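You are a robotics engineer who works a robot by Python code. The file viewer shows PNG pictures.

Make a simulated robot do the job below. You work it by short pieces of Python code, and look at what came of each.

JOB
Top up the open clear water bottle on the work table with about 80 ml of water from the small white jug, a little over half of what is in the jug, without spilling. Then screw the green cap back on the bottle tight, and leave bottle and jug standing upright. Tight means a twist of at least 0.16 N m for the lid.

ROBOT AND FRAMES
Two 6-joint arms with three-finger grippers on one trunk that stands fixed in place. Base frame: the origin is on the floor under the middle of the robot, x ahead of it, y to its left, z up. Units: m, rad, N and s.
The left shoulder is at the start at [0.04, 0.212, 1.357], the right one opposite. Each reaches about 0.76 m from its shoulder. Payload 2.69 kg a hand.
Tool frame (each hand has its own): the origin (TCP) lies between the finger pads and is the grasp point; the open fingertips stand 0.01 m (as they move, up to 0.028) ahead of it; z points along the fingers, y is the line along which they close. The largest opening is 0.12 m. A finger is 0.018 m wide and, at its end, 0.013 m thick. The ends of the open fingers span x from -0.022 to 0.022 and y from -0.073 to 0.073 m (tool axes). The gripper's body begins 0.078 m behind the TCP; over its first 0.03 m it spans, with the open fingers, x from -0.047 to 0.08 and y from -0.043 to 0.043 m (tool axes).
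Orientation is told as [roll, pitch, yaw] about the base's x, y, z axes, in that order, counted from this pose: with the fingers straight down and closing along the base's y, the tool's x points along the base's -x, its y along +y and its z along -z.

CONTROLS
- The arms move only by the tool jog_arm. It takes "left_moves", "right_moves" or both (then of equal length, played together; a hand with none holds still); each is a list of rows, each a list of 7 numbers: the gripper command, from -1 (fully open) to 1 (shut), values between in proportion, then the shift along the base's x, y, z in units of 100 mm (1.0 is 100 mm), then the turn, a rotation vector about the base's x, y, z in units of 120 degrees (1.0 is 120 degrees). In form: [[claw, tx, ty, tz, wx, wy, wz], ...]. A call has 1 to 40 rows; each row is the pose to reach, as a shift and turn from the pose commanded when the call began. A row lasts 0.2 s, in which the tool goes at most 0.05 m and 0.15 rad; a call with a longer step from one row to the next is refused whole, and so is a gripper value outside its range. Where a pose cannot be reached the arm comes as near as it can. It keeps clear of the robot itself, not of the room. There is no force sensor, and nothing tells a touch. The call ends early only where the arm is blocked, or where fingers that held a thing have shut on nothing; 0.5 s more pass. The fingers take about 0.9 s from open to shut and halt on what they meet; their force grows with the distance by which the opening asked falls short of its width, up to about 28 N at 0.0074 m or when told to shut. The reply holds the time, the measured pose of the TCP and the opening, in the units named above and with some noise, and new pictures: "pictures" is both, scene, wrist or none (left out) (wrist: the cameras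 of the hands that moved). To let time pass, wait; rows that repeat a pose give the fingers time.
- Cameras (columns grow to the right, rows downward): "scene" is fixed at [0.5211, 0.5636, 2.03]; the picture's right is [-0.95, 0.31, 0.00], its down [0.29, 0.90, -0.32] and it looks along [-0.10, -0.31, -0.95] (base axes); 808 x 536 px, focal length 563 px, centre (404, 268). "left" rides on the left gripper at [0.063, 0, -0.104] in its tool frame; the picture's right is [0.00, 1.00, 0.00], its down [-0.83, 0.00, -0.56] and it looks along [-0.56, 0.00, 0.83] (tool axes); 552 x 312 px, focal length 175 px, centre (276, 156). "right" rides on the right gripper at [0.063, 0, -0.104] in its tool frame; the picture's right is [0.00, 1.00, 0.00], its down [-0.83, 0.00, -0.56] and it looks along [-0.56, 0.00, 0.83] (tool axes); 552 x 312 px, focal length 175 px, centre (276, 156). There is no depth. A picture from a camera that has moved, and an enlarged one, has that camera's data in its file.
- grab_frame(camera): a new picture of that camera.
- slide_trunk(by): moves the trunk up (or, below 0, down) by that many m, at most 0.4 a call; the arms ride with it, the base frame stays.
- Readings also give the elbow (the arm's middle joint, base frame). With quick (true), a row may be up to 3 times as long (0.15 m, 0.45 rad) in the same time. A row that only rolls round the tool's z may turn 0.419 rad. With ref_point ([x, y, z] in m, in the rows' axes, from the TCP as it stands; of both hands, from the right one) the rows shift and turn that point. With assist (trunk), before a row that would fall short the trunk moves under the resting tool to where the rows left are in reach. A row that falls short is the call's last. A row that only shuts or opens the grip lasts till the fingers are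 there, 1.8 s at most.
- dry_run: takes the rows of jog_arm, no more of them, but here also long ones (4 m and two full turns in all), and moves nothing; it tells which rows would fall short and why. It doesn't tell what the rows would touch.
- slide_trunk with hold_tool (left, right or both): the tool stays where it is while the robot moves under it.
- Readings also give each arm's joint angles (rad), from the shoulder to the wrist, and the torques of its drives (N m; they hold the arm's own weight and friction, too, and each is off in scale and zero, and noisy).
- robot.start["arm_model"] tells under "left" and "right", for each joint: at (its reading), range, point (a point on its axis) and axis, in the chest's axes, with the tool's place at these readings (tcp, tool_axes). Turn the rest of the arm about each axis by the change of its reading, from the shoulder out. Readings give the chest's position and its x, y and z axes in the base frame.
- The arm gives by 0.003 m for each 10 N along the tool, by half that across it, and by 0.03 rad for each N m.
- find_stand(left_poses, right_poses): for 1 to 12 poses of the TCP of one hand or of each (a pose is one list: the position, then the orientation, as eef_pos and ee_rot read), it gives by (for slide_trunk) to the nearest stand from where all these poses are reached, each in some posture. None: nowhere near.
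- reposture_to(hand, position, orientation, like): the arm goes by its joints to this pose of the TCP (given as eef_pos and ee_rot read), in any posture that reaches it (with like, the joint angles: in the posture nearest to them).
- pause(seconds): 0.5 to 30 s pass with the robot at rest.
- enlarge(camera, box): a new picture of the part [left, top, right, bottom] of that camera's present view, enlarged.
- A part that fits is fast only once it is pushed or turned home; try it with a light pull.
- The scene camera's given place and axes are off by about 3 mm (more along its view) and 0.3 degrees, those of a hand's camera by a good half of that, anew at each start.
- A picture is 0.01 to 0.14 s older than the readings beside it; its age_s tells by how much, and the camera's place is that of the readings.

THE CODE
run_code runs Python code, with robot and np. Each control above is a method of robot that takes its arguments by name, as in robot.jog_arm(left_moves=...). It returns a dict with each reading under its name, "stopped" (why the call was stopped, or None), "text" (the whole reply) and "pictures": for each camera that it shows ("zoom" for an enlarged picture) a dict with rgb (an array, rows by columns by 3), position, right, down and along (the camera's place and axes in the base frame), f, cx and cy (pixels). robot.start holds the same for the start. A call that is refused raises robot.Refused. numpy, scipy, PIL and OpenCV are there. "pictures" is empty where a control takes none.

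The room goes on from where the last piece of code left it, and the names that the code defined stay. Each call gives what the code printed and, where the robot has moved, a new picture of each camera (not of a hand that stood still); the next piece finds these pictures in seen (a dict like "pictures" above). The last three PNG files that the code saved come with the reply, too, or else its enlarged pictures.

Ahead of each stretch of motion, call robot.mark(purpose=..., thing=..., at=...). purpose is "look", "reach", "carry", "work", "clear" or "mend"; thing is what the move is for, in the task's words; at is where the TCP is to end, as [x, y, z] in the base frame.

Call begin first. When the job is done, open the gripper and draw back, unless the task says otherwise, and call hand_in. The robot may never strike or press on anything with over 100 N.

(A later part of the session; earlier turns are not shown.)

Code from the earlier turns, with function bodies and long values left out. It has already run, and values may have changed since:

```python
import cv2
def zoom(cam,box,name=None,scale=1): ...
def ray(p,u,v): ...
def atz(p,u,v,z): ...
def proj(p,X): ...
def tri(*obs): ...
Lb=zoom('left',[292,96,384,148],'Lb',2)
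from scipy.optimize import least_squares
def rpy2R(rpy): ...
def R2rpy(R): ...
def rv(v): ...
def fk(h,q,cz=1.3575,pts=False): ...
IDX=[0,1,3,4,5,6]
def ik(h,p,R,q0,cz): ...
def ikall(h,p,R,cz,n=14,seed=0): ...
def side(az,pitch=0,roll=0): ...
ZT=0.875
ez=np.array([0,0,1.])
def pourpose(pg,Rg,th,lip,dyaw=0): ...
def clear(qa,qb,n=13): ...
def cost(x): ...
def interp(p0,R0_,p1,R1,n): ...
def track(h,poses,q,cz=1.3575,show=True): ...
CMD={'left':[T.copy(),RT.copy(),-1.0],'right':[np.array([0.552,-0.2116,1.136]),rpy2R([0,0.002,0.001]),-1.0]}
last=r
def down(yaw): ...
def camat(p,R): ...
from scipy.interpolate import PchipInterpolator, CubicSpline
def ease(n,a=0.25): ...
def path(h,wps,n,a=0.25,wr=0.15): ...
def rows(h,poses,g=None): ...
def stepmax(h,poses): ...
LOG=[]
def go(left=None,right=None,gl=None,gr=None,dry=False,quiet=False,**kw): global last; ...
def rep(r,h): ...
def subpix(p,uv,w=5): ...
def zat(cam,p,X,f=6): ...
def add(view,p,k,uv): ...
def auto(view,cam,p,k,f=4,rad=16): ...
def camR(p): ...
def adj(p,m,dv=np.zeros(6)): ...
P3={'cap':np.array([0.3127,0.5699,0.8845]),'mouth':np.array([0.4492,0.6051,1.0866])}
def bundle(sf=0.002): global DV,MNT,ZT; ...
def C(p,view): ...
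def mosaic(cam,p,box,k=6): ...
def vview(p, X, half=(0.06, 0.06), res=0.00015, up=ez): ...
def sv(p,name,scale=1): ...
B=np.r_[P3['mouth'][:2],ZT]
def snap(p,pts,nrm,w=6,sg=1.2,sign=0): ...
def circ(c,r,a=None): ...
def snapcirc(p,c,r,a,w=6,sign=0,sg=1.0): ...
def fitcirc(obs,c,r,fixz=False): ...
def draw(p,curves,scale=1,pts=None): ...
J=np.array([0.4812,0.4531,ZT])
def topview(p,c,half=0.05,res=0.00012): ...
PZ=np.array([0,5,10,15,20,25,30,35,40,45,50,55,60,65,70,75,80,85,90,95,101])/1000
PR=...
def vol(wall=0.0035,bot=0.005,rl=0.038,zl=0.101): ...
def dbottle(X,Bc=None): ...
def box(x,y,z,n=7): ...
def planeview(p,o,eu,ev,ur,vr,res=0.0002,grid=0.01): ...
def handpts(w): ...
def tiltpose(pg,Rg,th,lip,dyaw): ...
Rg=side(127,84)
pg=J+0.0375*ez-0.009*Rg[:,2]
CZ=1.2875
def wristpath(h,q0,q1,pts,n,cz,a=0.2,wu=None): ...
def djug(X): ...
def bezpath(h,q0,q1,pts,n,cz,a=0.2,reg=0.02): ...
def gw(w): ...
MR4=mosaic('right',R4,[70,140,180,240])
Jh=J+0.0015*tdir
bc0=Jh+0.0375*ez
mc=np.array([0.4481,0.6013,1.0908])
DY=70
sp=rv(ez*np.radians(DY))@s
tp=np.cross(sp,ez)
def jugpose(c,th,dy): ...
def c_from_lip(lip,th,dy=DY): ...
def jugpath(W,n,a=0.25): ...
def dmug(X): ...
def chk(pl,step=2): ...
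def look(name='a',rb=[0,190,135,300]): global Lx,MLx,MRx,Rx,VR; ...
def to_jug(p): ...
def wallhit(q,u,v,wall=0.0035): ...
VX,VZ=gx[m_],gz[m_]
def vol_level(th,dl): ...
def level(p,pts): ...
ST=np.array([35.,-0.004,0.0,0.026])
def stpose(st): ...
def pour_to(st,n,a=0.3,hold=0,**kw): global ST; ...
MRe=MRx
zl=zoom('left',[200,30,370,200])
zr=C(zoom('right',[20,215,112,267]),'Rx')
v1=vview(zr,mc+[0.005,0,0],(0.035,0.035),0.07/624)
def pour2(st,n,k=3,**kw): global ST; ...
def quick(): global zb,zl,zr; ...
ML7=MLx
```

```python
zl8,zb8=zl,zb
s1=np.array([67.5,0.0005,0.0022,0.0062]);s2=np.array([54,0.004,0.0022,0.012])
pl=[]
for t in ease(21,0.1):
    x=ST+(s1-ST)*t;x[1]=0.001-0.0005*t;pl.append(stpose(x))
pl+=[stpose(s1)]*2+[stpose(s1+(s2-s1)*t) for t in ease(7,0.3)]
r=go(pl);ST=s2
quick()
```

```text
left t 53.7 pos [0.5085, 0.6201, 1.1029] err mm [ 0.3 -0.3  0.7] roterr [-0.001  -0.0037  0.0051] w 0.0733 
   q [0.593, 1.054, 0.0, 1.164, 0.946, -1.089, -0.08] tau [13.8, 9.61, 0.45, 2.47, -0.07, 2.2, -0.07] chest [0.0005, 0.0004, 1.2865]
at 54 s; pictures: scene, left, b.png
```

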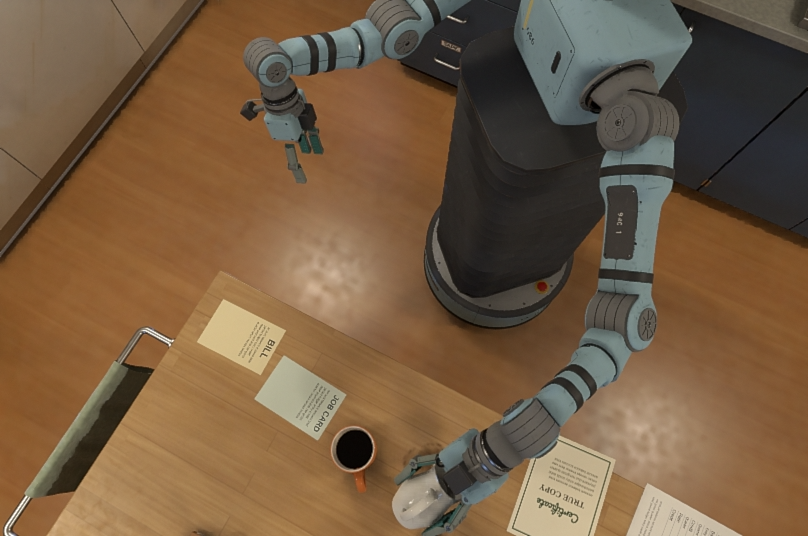

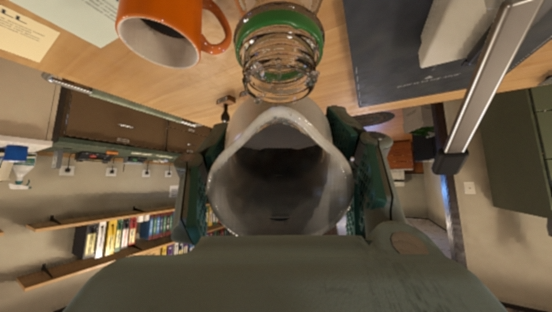

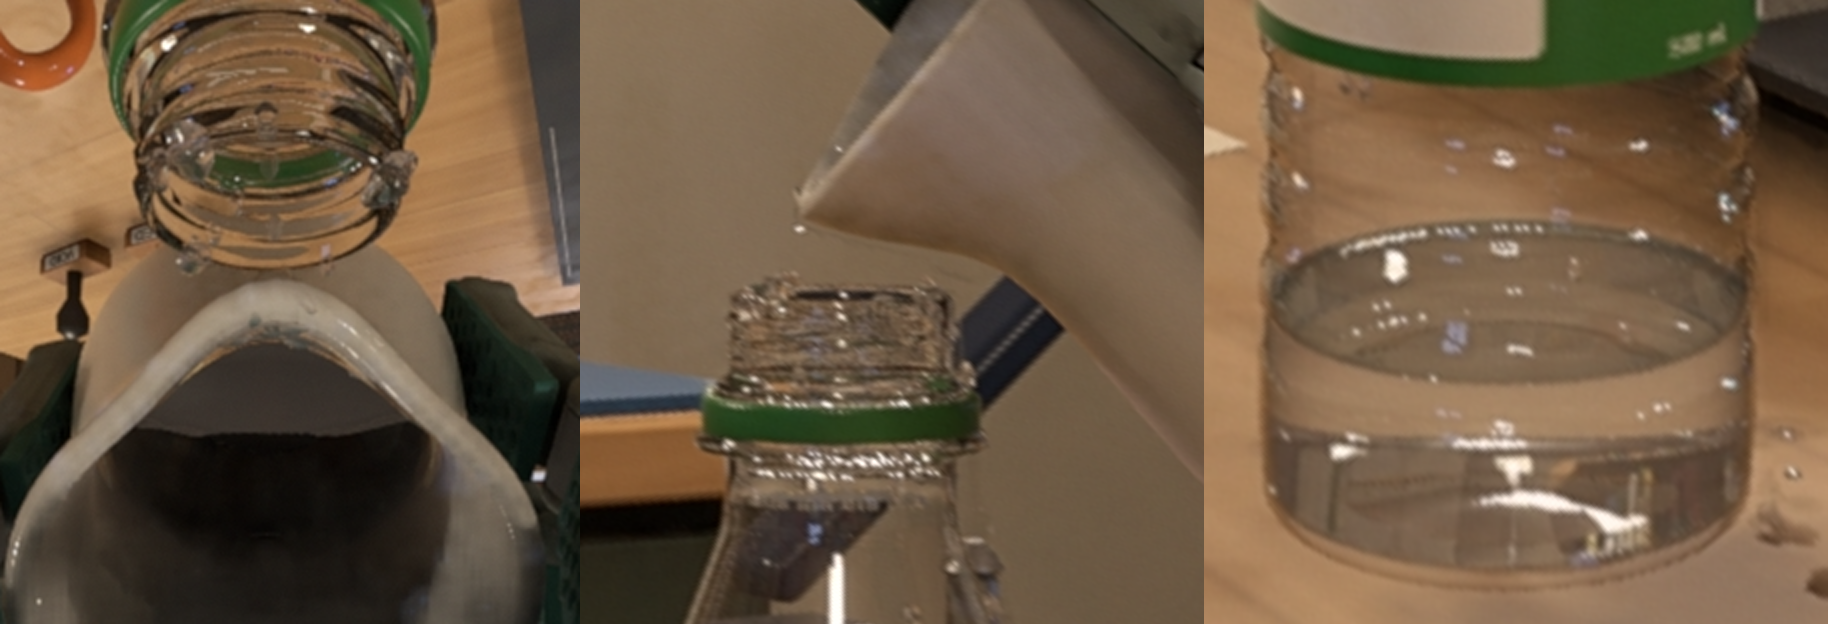

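```python
look(rb=[0,140,180,310])
V2=vview(MRx,B+0.02*ez+[0.02,0,0],(0.085,0.045),0.0001);V0=vview(MRe,B+0.02*ez+[0.02,0,0],(0.085,0.045),0.0001)
sv(draw(V2,[circ(B,0.029),circ(B+0.026*ez,0.031)]),'b');sv(V0,'c')
```

```text
at 54 s; pictures: a.png, b.png, c.png
```

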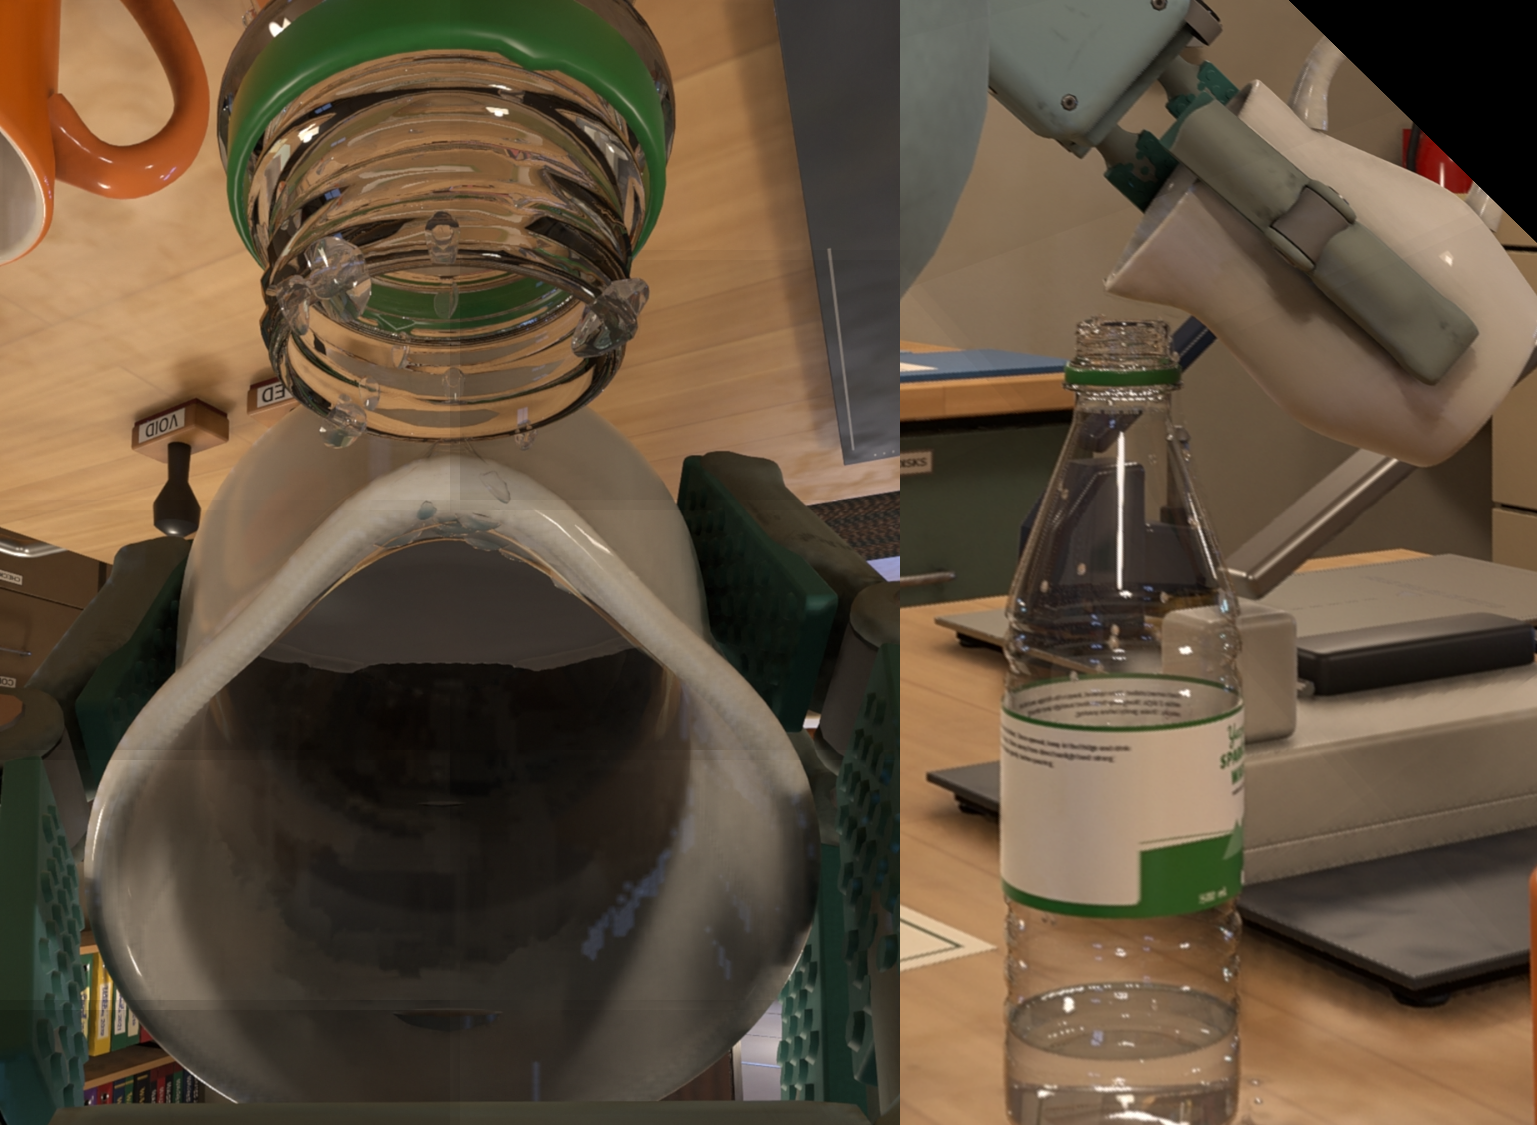

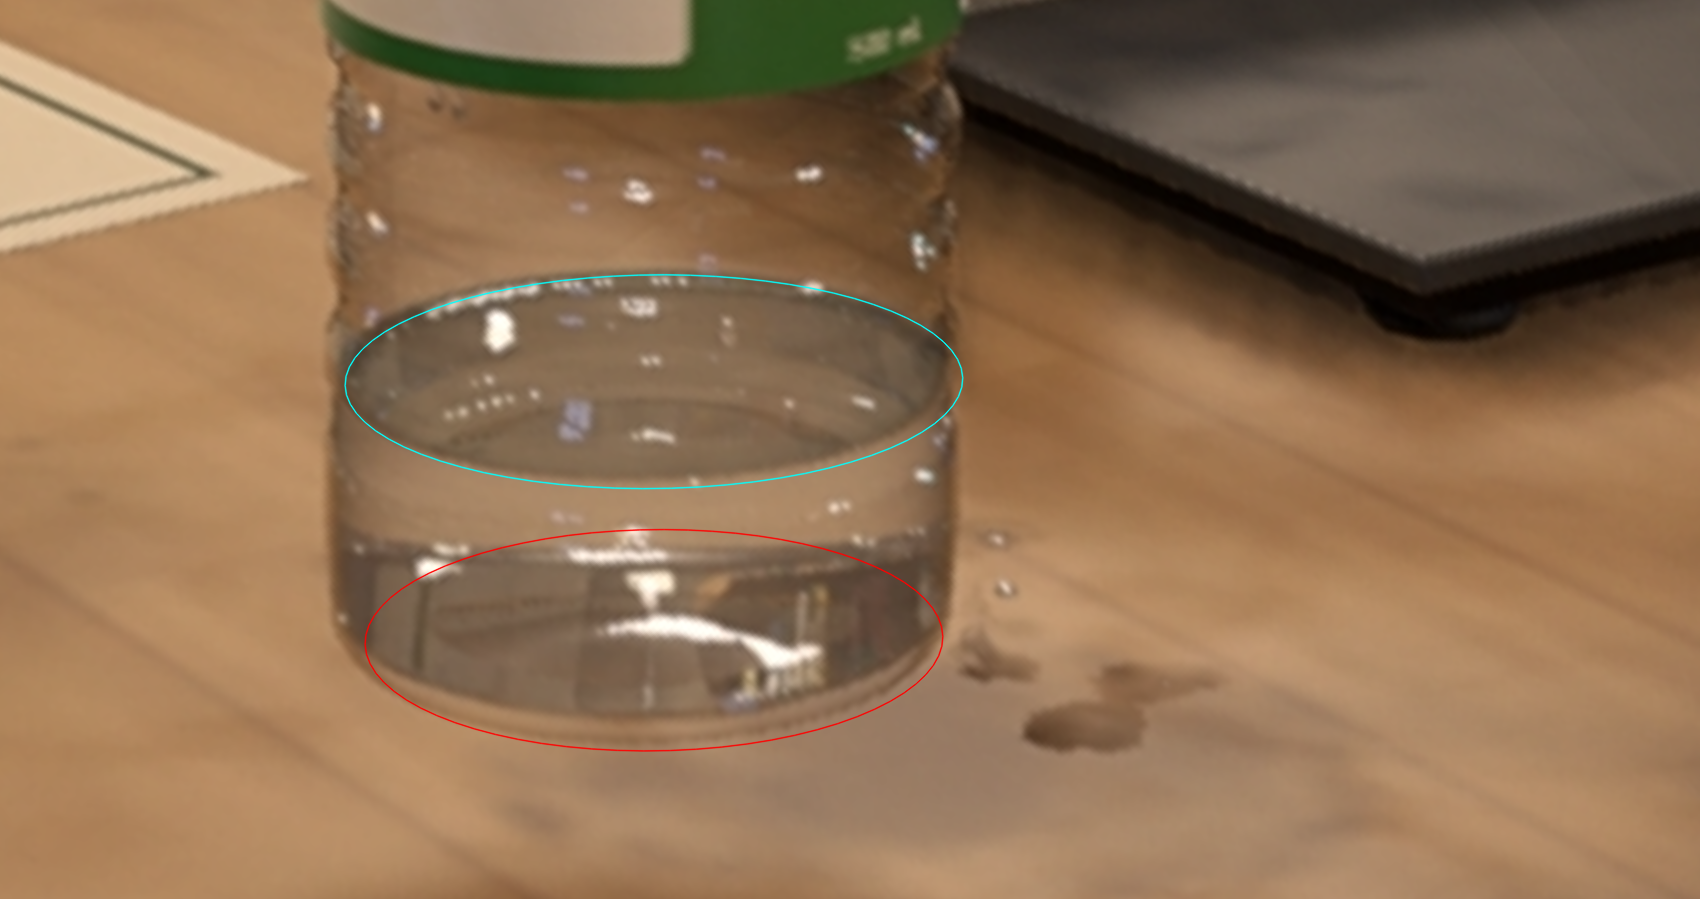

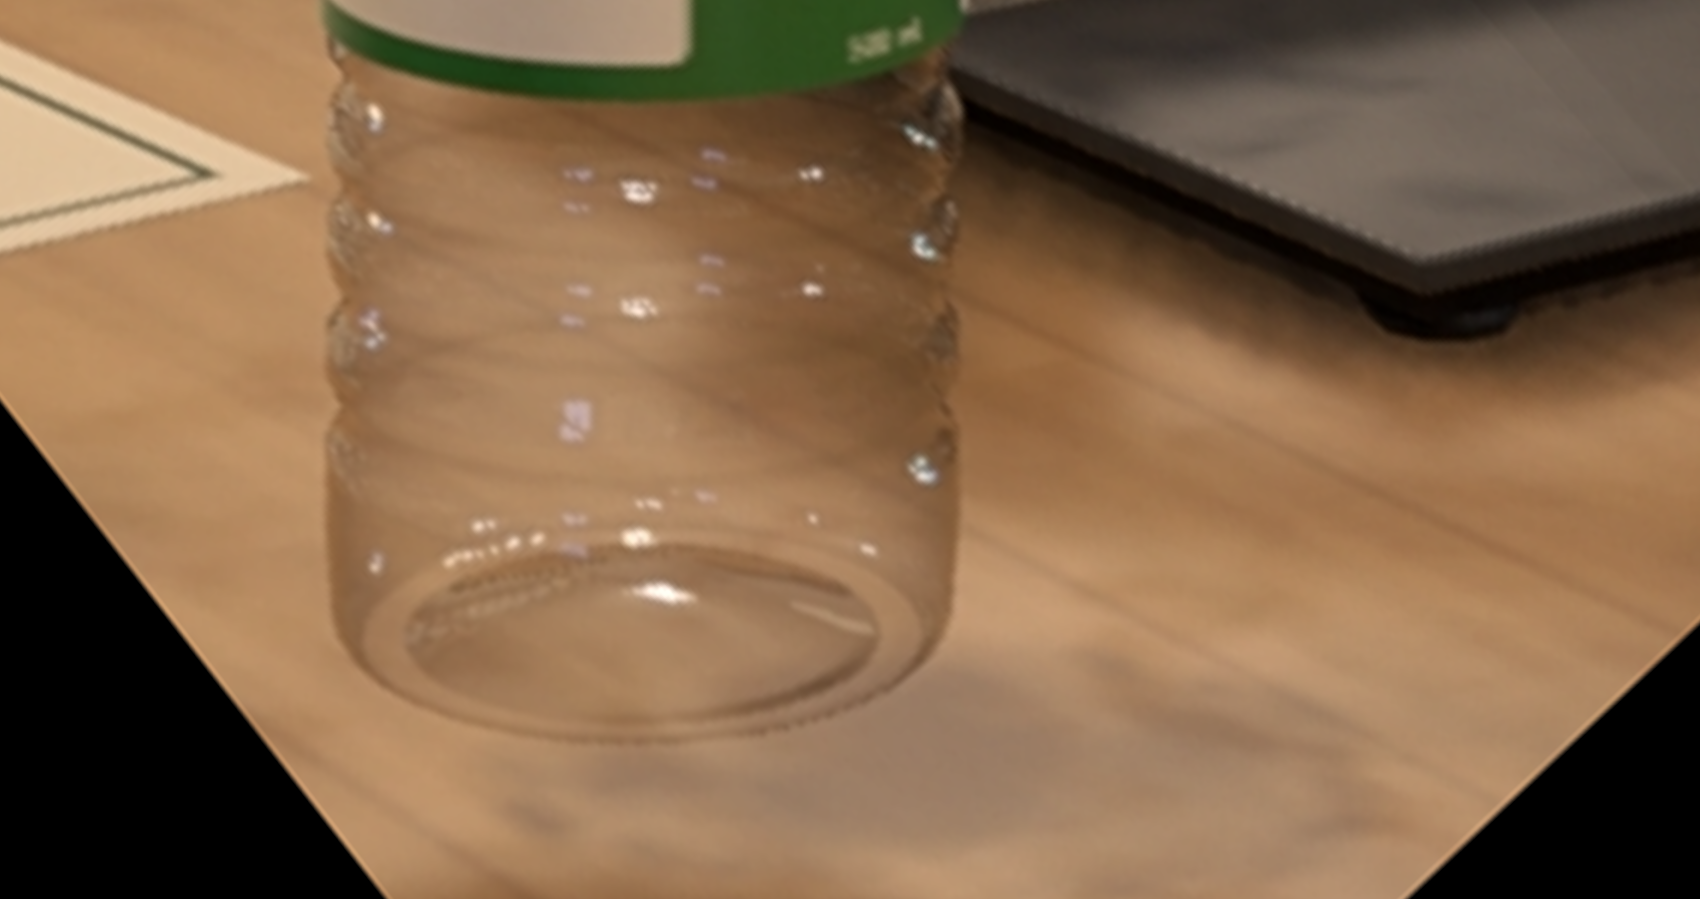

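```python
level(MLx,[(262,657),(300,666),(340,671),(400,663),(450,662),(500,665),(540,669),(590,660),(630,649)])
level(ML7,[(212,712),(250,736),(300,746),(370,752),(450,757),(540,750),(620,742),(665,722)])
for ri,ph in((31,5),(30.6,7),(30.2,9)):
    print(ri,ph,np.pi*ri**2*25.1/1000-0.55*np.pi*23**2*ph/1000-0.7)
sv(np.hstack([vview(C(Lb,'L0'),B+0.01*ez,(0.045,0.08),0.0002)['rgb']]),'a')
```

```text
tilt 53.98 lip-mouth (s,t,z) mm [ 6.8  2.5 11.9] level vs lip [-7.1 -7.4 -7.  -8.6 -8.7 -8.1 -7.2 -7.8 -7.6] vol [95, 94, 96, 89, 88, 91, 95, 93, 93]
tilt 51.79 lip-mouth (s,t,z) mm [-2.1 -0.9  9.9] level vs lip [2.9 4.  4.  3.9 4.5 4.  4.6 4. ] vol [152, 157, 157, 157, 160, 157, 160, 157]
31 5 70.50843864369502
30.6 7 66.73738391966135
30.2 9 62.991562467821325
at 54 s; pictures: a.png
```

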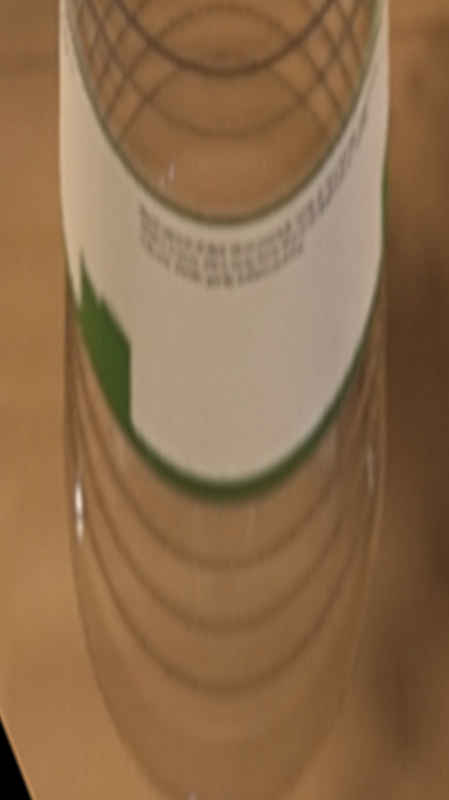

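```python
THS=np.arange(44,78.1,1);TAB=[]
for th in THS:
    c_,s_=np.cos(np.radians(th)),np.sin(np.radians(th));H=np.sort((VZ-0.101)*c_-(VX-0.038)*s_)
    TAB.append(H[(np.arange(20,171,5)/(0.0007**3*1e6)).astype(int)]*1000)
from scipy.interpolate import RectBivariateSpline
HT=RectBivariateSpline(THS,np.arange(20,171,5),np.array(TAB))
def sim(tt,th,V,k,h0,soft):
    out=[]
    for a in th:
        hn=-25*np.cos(np.radians(a))+10.5*np.sin(np.radians(a))
        h=HT(a,V)[0,0]-soft*np.log1p(np.exp(hn/soft));V-=0.05*k*max(h-h0,0)**2.5;out.append(V)
    return np.array(out)
K=[(31.3,44)]+list(zip(31.3+.2*np.arange(1,19),44+8*ease(18,.15)))+[(41.6,52)]+list(zip(41.6+.2*np.arange(1,14),52+6*ease(13,.12)))+[(47.4,58)]+list(zip(47.4+.2*np.arange(1,22),58+9.5*ease(21,.1)))+[(52,67.5)]+list(zip(52+.2*np.arange(1,8),67.5-13.5*ease(7,.3)))
K=np.array(K);tt=np.arange(31.3,54,.05);th=np.interp(tt,*K.T)
def prof(top):
    up=PchipInterpolator([0,1,5,8,17,18],[54,54.6,62.5,65.3,top-0.15,top])(np.arange(1,19))
    return np.r_[up,top,top,top+(56-top)*ease(7,.3)]
for soft in (0.5,1.5,3):
    f=lambda x:(np.interp([36.8,44.7,53.9],tt,sim(tt,th,160,x[0],x[1],soft))-[157.5,138,93])*[.5,.4,2]
    so=least_squares(f,[0.1,2]);print(soft,so.x,so.fun)
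    for top in (70,70.5,71,71.5,72):
        p_=np.r_[54,prof(top)];t2=np.arange(0,.2*(len(p_)-1),.05);v=sim(t2,np.interp(t2,.2*np.arange(len(p_)),p_),93,*so.x,soft);print('   ',top,round(160-v[-1],1),round(-np.diff(v).min()/.05,1))
```

```text
0.5 [ 0.0309 -0.4851] [-0.9042  0.8386 -0.0524]
    70 83.4 6.5
    70.5 84.3 6.9
    71 85.2 7.4
    71.5 86.1 7.8
    72 87.0 8.3
1.5 [0.0482 0.4661] [-0.6687  0.7553 -0.0627]
    70 82.5 6.5
    70.5 83.6 7.1
    71 84.7 7.8
    71.5 85.8 8.4
    72 86.9 9.1
3 [0.0985 1.409 ] [-0.354   0.6016 -0.0698]
    70 81.1 6.7
    70.5 82.4 7.5
    71 83.8 8.3
    71.5 85.2 9.2
    72 86.6 10.1
at 54 s; pictures: none, as the robot has not moved
```

```python
pl=[]
for a in prof(70.2):
    st=np.array([a,np.interp(a,[54,63,70],[0.004,0.0015,0.0005]),0.0018,np.interp(a,[54,63,67],[0.012,0.0072,0.0062])]);pl.append(stpose(st))
r=go(pl);ST=st
quick()
```

```text
left t 60.1 pos [0.5081, 0.6191, 1.1041] err mm [-0.7 -1.1  0.6] roterr [0.0044 0.001  0.0027] w 0.0733 
   q [0.543, 1.073, 0.0, 1.196, 0.967, -1.037, -0.058] tau [13.64, 10.2, 0.23, 2.4, 0.08, 2.25, -0.1] chest [0.0005, 0.0004, 1.2865]
at 61 s; pictures: scene, b.png
```

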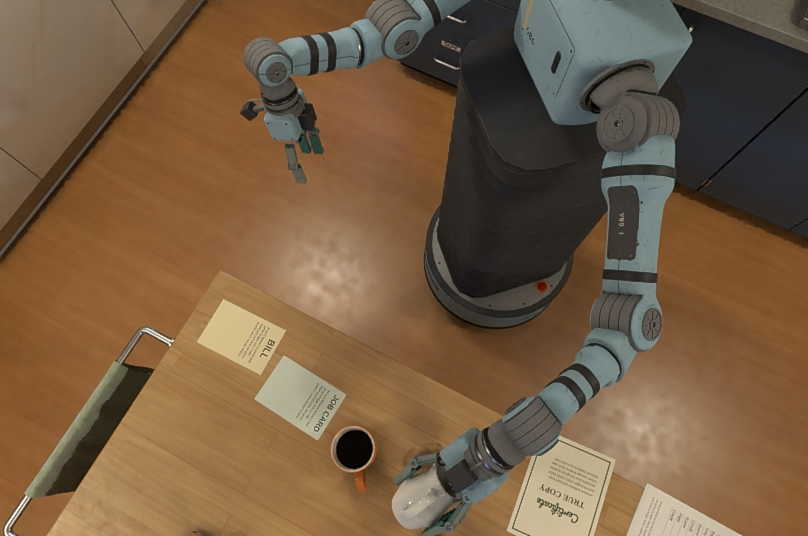

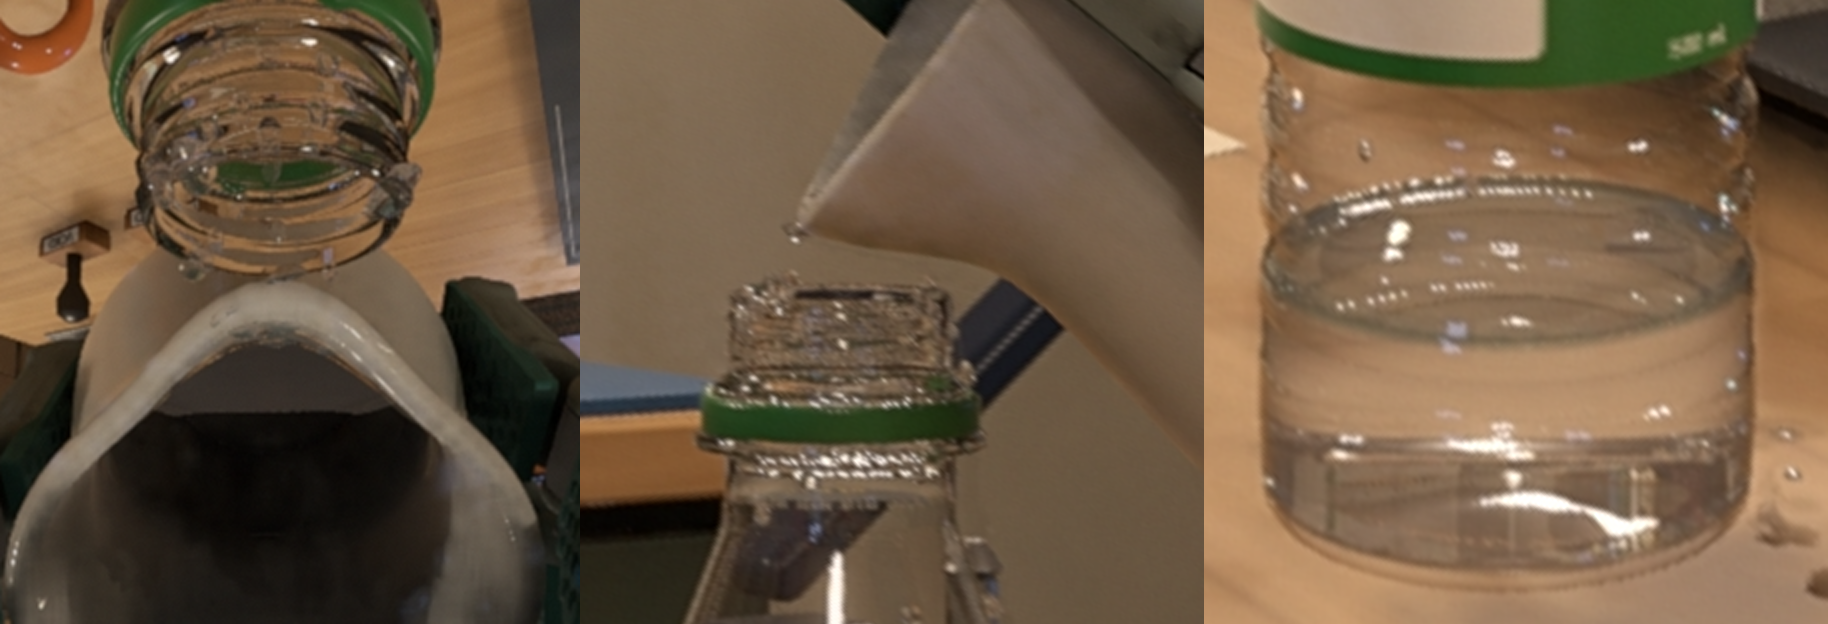

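```python
cn=c_from_lip(mc+ST[1]*sp+ST[2]*tp+ST[3]*ez,ST[0])
WB=[[*cn,ST[0],DY],[*c_from_lip(mc+0.024*ez-0.002*sp-0.002*tp,44),44,DY-1],[0.516,0.565,1.09,28,59],[0.490,0.49,1.06,13,35],[*(bc0+[-.002,0,0.055]),0,3],[*(bc0+[0,0,0.0]),0,0]]
pl=jugpath(WB,34);chk(pl,3);d=go(pl,dry=True)
if 'short' not in d['text']:
    robot.mark(purpose='carry',thing='small white jug',at=pg.tolist())
    r=go(pl)
    R5=robot.grab_frame(camera='right')['pictures']['right']
    MR5b=mosaic('right',R5,[70,140,180,240]);sv(np.hstack([vview(C(m,'R4'),J+0.06*ez,(0.07,0.085),0.00022)['rgb'] for m in (MR4,MR5b)]),'b')
```

```text
[0.509 0.62  1.103] [ 0.57  1.06  1.17  0.96 -1.05 -0.08] 0.0 bottle 7 36 mug 102
[0.512 0.62  1.103] [ 0.76  0.98  1.04  0.85 -1.23 -0.18] 0.0 bottle 12 39 mug 99
[0.514 0.612 1.102] [ 1.04  0.88  0.79  0.64 -1.42 -0.34] 0.0 bottle 16 38 mug 92
[0.513 0.575 1.1  ] [ 1.16  0.79  0.71  0.5  -1.59 -0.44] 0.0 bottle 20 24 mug 77
[0.508 0.539 1.093] [ 1.2   0.72  0.7   0.43 -1.72 -0.54] 0.0 bottle 33 23 mug 72
[0.494 0.505 1.08 ] [ 1.14  0.68  0.81  0.42 -1.87 -0.65] 0.0 bottle 52 34 mug 62
[0.487 0.482 1.061] [ 1.11  0.62  0.82  0.35 -1.94 -0.82] 0.0 bottle 63 49 mug 53
[0.482 0.463 1.028] [ 1.07  0.54  0.8   0.24 -1.94 -1.06] 0.0 bottle 71 64 mug 36
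[0.48  0.453 0.989] [ 1.    0.49  0.8   0.17 -1.88 -1.23] 0.0 bottle 80 68 mug 35
[0.48  0.452 0.955] [ 0.97  0.47  0.72  0.16 -1.77 -1.28] 0.0 bottle 81 61 mug 31
[0.481 0.452 0.933] [ 0.97  0.46  0.63  0.15 -1.67 -1.3 ] 0.0 bottle 81 53 mug 31
[0.482 0.452 0.926] [ 0.98  0.45  0.58  0.15 -1.63 -1.3 ] 0.0 bottle 81 51 mug 30
[0.482 0.452 0.926] [ 0.98  0.45  0.58  0.15 -1.63 -1.3 ] 0.0 bottle 81 51 mug 30
[(np.float64(0.0142), np.float64(0.0972))]
every row is in reach
left t 68.0 pos [0.4801, 0.452, 0.9264] err mm [-1.7 -0.3  0.5] roterr [-0.0034  0.0049 -0.0003] w 0.0733 
   q [0.972, 0.452, 0.0, 0.595, 0.148, -1.644, -1.304] tau [18.91, 4.1, 0.42, 2.83, -0.45, -0.04, -0.1] chest [0.0004, 0.0, 1.2865]
at 68 s; pictures: scene, left, b.png
```

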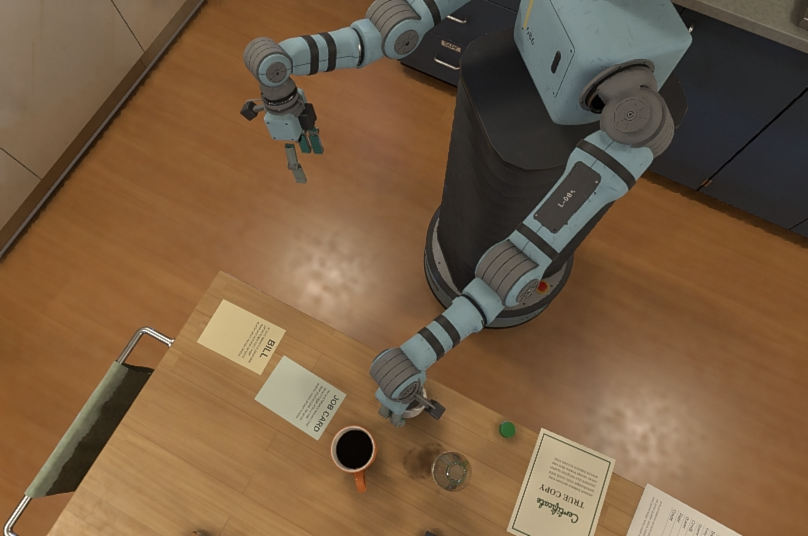

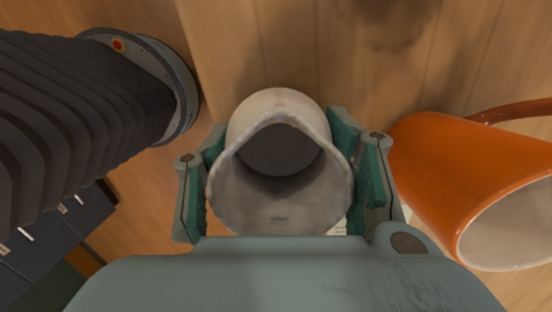

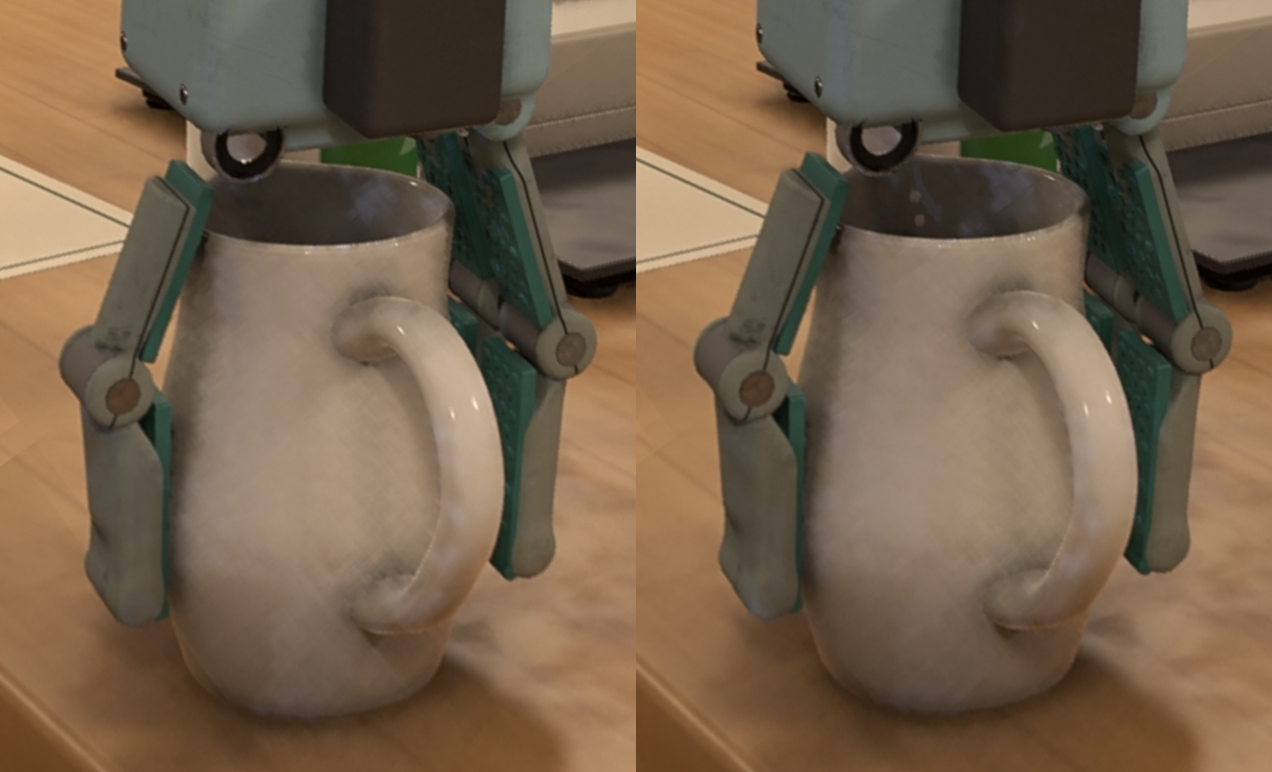

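```python
CAP=np.array([0.3125,0.5665,ZT]);Rcap=side(224,99);pcap=CAP+0.008*ez-0.024*Rcap[:,2];print(pcap)
def with_start(h,p,R,fn):
    old=CMD[h];CMD[h]=[np.array(p),R,old[2]]
    try: return fn()
    finally: CMD[h]=old
p0=pg-0.0012*ez
pl2=with_start('left',p0,Rg,lambda:path('left',[(pg+[-.001,0,0.05],Rg),(pg+[-.008,0.004,0.092],side(132,86)),([0.40,0.495,1.015],side(178,98)),(pcap-0.04*Rcap[:,2],Rcap)],22))
g2=[0.095]*11+list(np.linspace(0.09,0.055,11));q=np.array(last['left_joint angles'])
def djug2(X):
    rz=np.c_[np.linalg.norm(X[:,:2]-Jh[:2],axis=1),X[:,2]-ZT];return np.linalg.norm(rz[:,None]-np.c_[PR,PZ][None],axis=2).min()
for (p,R),w in zip(pl2,g2):
    q,e=ik('left',p,R,q,CZ);X=p+handpts(w)@R.T;print(p.round(3),q[IDX].round(2),round(e,4),round(1000*djug2(X)),round(1000*dbottle(X)))
d=go(pl2,dry=True)
```

```text
[0.3098 0.5639 0.911 ]
[0.482 0.452 0.927] [ 0.98  0.45  0.59  0.15 -1.64 -1.3 ] 0.0 8 51
[0.482 0.452 0.934] [ 0.97  0.46  0.62  0.15 -1.67 -1.3 ] 0.0 9 54
[0.482 0.452 0.946] [ 0.97  0.46  0.68  0.15 -1.72 -1.3 ] 0.0 9 58
[0.481 0.452 0.962] [ 0.97  0.47  0.74  0.16 -1.79 -1.3 ] 0.0 13 63
[0.48  0.453 0.984] [ 0.99  0.48  0.8   0.17 -1.86 -1.29] 0.0 14 64
[0.476 0.455 1.012] [ 1.    0.51  0.88  0.2  -1.95 -1.24] 0.0 17 69
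[0.47  0.458 1.018] [ 0.98  0.55  0.94  0.27 -1.99 -1.15] 0.0 20 65
[0.461 0.463 1.018] [ 0.92  0.6   1.02  0.37 -2.   -1.01] 0.0 20 51
[0.448 0.469 1.017] [ 0.84  0.66  1.13  0.49 -2.01 -0.83] 0.0002 24 36
[0.434 0.477 1.017] [ 0.74  0.74  1.24  0.63 -1.99 -0.63] 0.0 33 27
[0.419 0.485 1.016] [ 0.64  0.83  1.34  0.76 -1.95 -0.41] 0.0 39 25
[0.404 0.493 1.015] [ 0.54  0.91  1.42  0.88 -1.88 -0.2 ] 0.0 42 21
[0.391 0.5   1.014] [ 0.44  1.    1.48  0.97 -1.81 -0.02] 0.0 47 24
[0.378 0.509 1.009] [ 0.33  1.08  1.53  1.05 -1.72  0.14] 0.0 52 33
[0.364 0.517 1.002] [ 0.22  1.16  1.56  1.11 -1.63  0.29] 0.0 61 47
[0.351 0.527 0.992] [ 0.11  1.23  1.57  1.17 -1.53  0.41] 0.0 73 62
[0.337 0.536 0.981] [-0.02  1.3   1.58  1.22 -1.42  0.53] 0.0 87 76
[0.326 0.544 0.97 ] [-0.12  1.36  1.57  1.27 -1.32  0.63] 0.0 98 80
[0.317 0.551 0.962] [-0.21  1.41  1.57  1.3  -1.24  0.7 ] 0.0 109 80
[0.31  0.556 0.956] [-0.28  1.44  1.56  1.33 -1.17  0.75] 0.0 117 80
[0.307 0.559 0.952] [-0.33  1.47  1.55  1.35 -1.13  0.78] 0.0 123 81
[0.305 0.56  0.95 ] [-0.35  1.48  1.55  1.36 -1.11  0.8 ] 0.0 126 81
[(np.float64(0.0289), np.float64(0.1607))]
every row is in reach
at 68 s; pictures: scene
```

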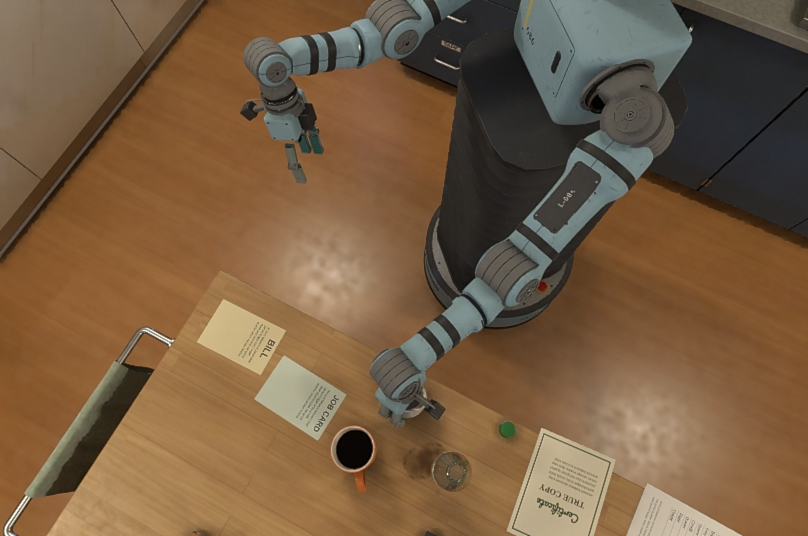

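```python
def leanout(deg,az=35): a=np.radians(az);return rv(np.cross([np.cos(a),np.sin(a),0],ez)*np.radians(deg))
pl2=with_start('left',p0,Rg,lambda:path('left',[(pg+[-.001,0,0.05],Rg),(pg+[-.008,0.002,0.092],leanout(3)@side(132,86)),([0.39,0.48,1.015],leanout(8)@side(182,94)),(pcap-0.04*Rcap[:,2],Rcap)],26))
g2=[0.10]*14+list(np.linspace(0.095,0.055,12));q=np.array(last['left_joint angles']);o=[]
for (p,R),w in zip(pl2,g2):
    q,e=ik('left',p,R,q,CZ);X=p+handpts(w)@R.T;o.append([q[5],-e,djug2(X),dbottle(X),dmug(X)])
print(np.min(o,0));d=go(pl2,dry=True)
if 'short' not in d['text'] and stepmax('left',pl2)[1]<0.15 and np.min(o,0)[3]>0.03:
    r=go([(p0,Rg)]*4,gl=[1,gw(0.074),gw(0.085),gw(0.10)],quiet=True);print(r['left_gripper_width'])
    robot.mark(purpose='reach',thing='green cap',at=pcap.tolist())
    r=go(pl2,gl=[gw(w) for w in g2])
```

```text
[-2.0035 -0.      0.0085  0.0339  0.0179]
[(np.float64(0.0247), np.float64(0.1381))]
every row is in reach
0.0998
left t 75.5 pos [0.3035, 0.5594, 0.9499] err mm [-1.8 -0.1 -0.6] roterr [ 0.0013  0.     -0.0008] w 0.0548 
   q [-0.349, 1.477, 0.0, 1.557, 1.361, -1.108, 0.798] tau [6.0, 10.27, 0.33, -0.53, -0.23, 0.23, -0.05] chest [0.0002, 0.0005, 1.2864]
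at 76 s; pictures: scene, left
```

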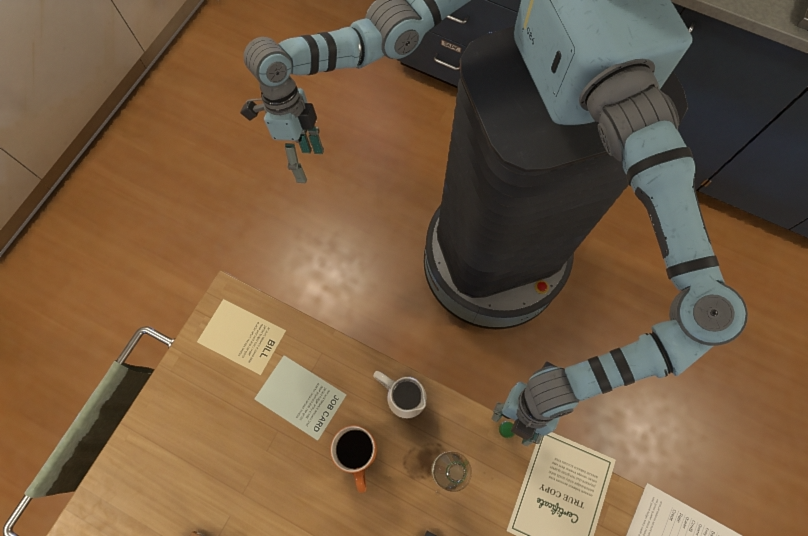

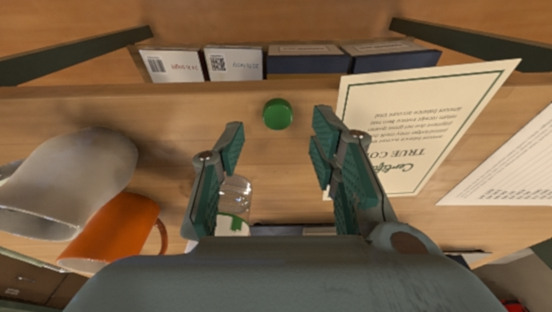

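```python
L6=seen['left']
for k in ['c1','c2','c4']: auto('L6','left',L6,k,5,12)
bundle(0.002)
Z6=C(zoom('left',[232,88,324,140]),'L6')
ct=np.r_[P3['cap'][:2],ZT]
sv(draw(Z6,[circ(ct+0.0105*ez,0.0157),circ(ct,0.0157)],3),'a')
Sb2=C(zoom('scene',[385,425,519,514]),'S');sv(Sb2,'b')
Rx=robot.grab_frame(camera='right')['pictures']['right'];print(proj(Rx,ct))
```

```text
cost 16.20365725488274 rms 0.3308405792288344 ZT 0.8805887016951353 0.752491700785187 {'cap': array([0.3108, 0.5673, 0.8907]), 'mouth': array([0.4467, 0.6023, 1.0918])} [0.6612 0.5474 1.9138 0.7338 0.6239 1.264 ]
{'S': array([ 0.    , -0.0007,  0.0059,  0.002 , -0.0004, -0.0016,  0.0007]), 'L': array([-0.001 ,  0.0004, -0.0035,  0.002 ,  0.0004,  0.0005, -0.0012]), 'R': array([ 0.0014,  0.0027, -0.0002, -0.0027, -0.0019, -0.0017,  0.0002])}
{'L0': array([ 0.0004, -0.0001, -0.0003,  0.0005,  0.0014,  0.0005]), 'L1': array([-0.0001, -0.0001,  0.0001,  0.001 , -0.0004, -0.0018]), 'L2': array([ 0.    ,  0.0002,  0.    , -0.001 , -0.0001,  0.0008]), 'L3': array([ 0.0001, -0.    ,  0.0001,  0.0003,  0.0001,  0.0008]), 'L6': array([-0.0006, -0.0001,  0.    , -0.0004, -0.001 , -0.0001]), 'R2': array([-0.    , -0.    , -0.0002,  0.0002, -0.0007, -0.0001]), 'R3': array([ 0.0001,  0.0002,  0.0002, -0.0007,  0.0004, -0.0002]), 'S': array([0., 0., 0., 0., 0., 0.])}
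0.1523 0.102 0.1521 0.1022 0.1504 0.2003 
[173.8656 203.8923]
at 76 s; pictures: a.png, b.png
```

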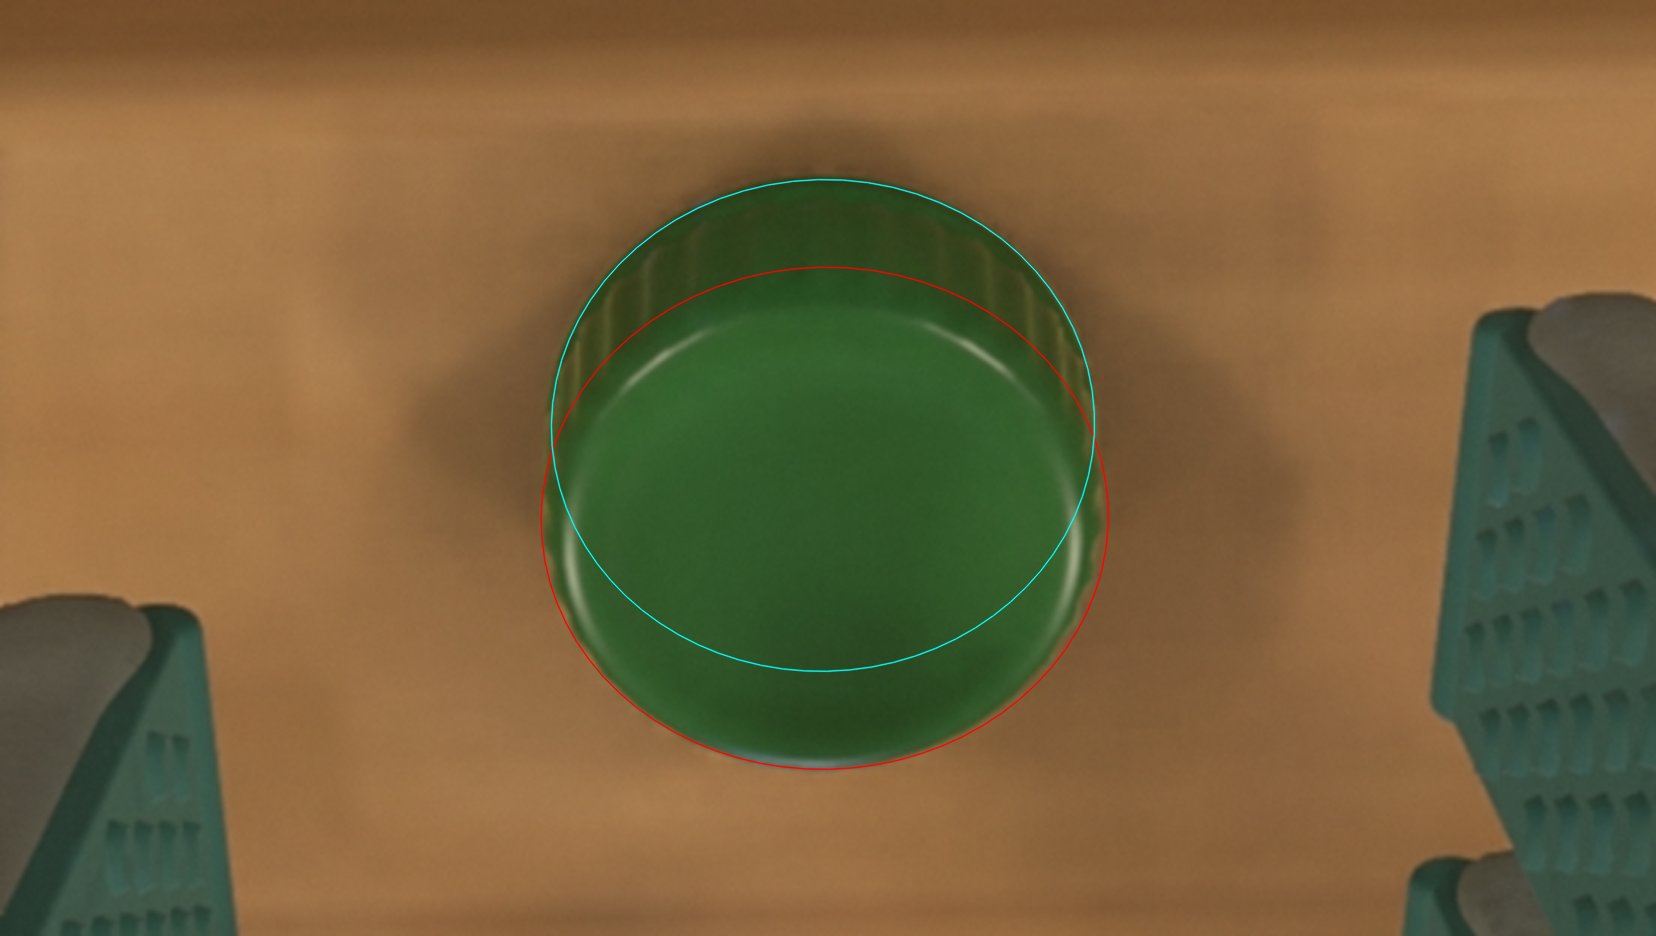

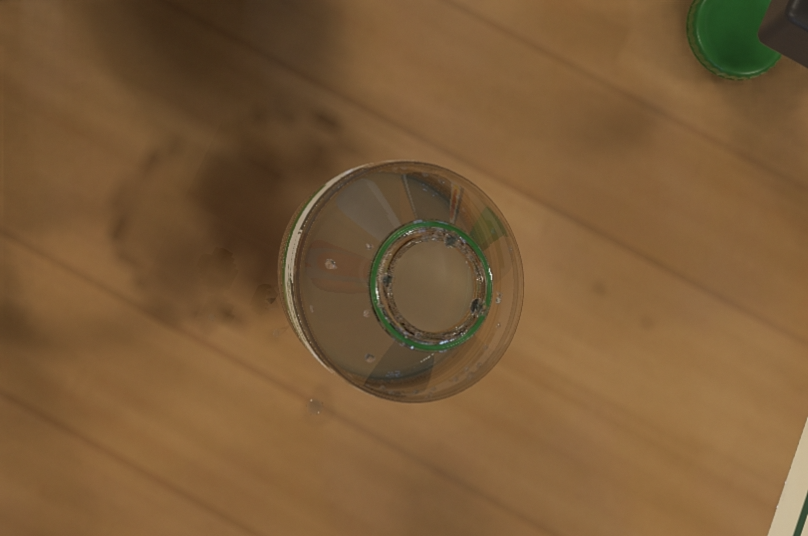

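```python
def toolcam(p,h):
    # camera in the tool frame: nominal mount, given roll, fitted mount error
    c=camat(np.zeros(3),np.eye(3));Rm=rv([0.0011,-0.0008,0.005] if h=='L' else [0.0008,-0.0013,-0.003])
    q=dict(p);q.update(position=c['position'],right=Rm@c['right'],down=Rm@c['down'],along=Rm@c['along']);m=MNT[h].copy();m[6]=0
    return adj(q,m)
tc=toolcam(Z6,'L')
for uv,x in (((200,608),0.009),((1477,314),0.022),((1432,712),0.004),((1412,866),-0.004)):
    o,d=ray(tc,uv[0]/3,uv[1]/3);print(o+d*(x-o[0])/d[0], o+d*(0.0267-o[2])/d[2])
Xc=camR(Z6).T@(ct-Z6['position']);Xt=tc['position']+camR(tc)@Xc
print('cap base in tool',Xt,'-> by command',CMD['left'][0]+CMD['left'][1]@Xt, 'by fk',fk('left',last['left_joint angles'],1.2864)[0],CMD['left'][0])
print(np.array(L6['position'])-camat(*CMD['left'][:2])['position'])
for l in LOG: print(np.round(1000*(np.array(l['left_eef_pos'])-fk('left',l['left_joint angles'],l['chest position'][2])[0]-[l['chest position'][0]-.001,l['chest position'][1],0]),1))
```

```text
[ 0.009  -0.0281  0.0268] [ 0.0091 -0.028   0.0267]
[0.022  0.0282 0.0272] [0.0222 0.0281 0.0267]
[0.004 0.028 0.026] [0.0037 0.0282 0.0267]
[-0.004   0.028   0.0262] [-0.0042  0.0281  0.0267]
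cap base in tool [0.0013 0.0004 0.0699] -> by command [0.3119 0.5666 0.8813] by fk [0.3055 0.5588 0.9495] [0.3053 0.5595 0.9505]
[-0.0014  0.001  -0.0006]
[-0.6  1.1 -0.6]
[-0.7  0.5  0.1]
[-0.1  1.2  0.4]
[-0.2 -0.1 -0.4]
[ 0.5  0.2 -1.1]
[ 0.4  1.3 -0.3]
[1.3 1.  0.1]
[0.9 0.6 0. ]
[0.8 0.2 1.2]
[-0.4  0.7  1.1]
[-0.4  0.1  0.5]
[-1.2  0.1  0.4]
at 76 s; pictures: none, as the robot has not moved
```

```python
CAP=np.array([0.3120,0.5667,0.8807]);pcap=CAP+0.008*ez-0.024*Rcap[:,2]
pl=path('left',[(pcap,Rcap)],6)
r=go(pl+[pl[-1]]*3,gl=[gw(w) for w in (.055,.051,.047,.043,.043,.043,.039,.033,.025)])
def capview(name='a',extra=()):
    global Zc,tc
    Zc=mosaic('left',robot.grab_frame(camera='left')['pictures']['left'],[222,85,332,185]);tc=toolcam(Zc,'L')
    return Zc
capview()
def intool(X,h='left'): return (np.asarray(X)-CMD[h][0])@CMD[h][1]
sv(draw(tc,[intool(circ(CAP+0.0105*ez,0.0157)),intool(circ(CAP,0.0157))],1.7),'a');Zc0=Zc
```

```text
left t 78.8 pos [0.3089, 0.564, 0.9125] err mm [-0.4 -0.1  0.1] roterr [ 0.0035  0.0035 -0.0002] w 0.0313 
   q [-0.113, 1.196, 0.0, 1.442, 1.11, -1.288, 0.668] tau [6.27, 10.25, 0.4, 0.28, -0.19, 0.13, -0.12] chest [0.0002, 0.0003, 1.2864]
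at 79 s; pictures: scene, left, a.png
```

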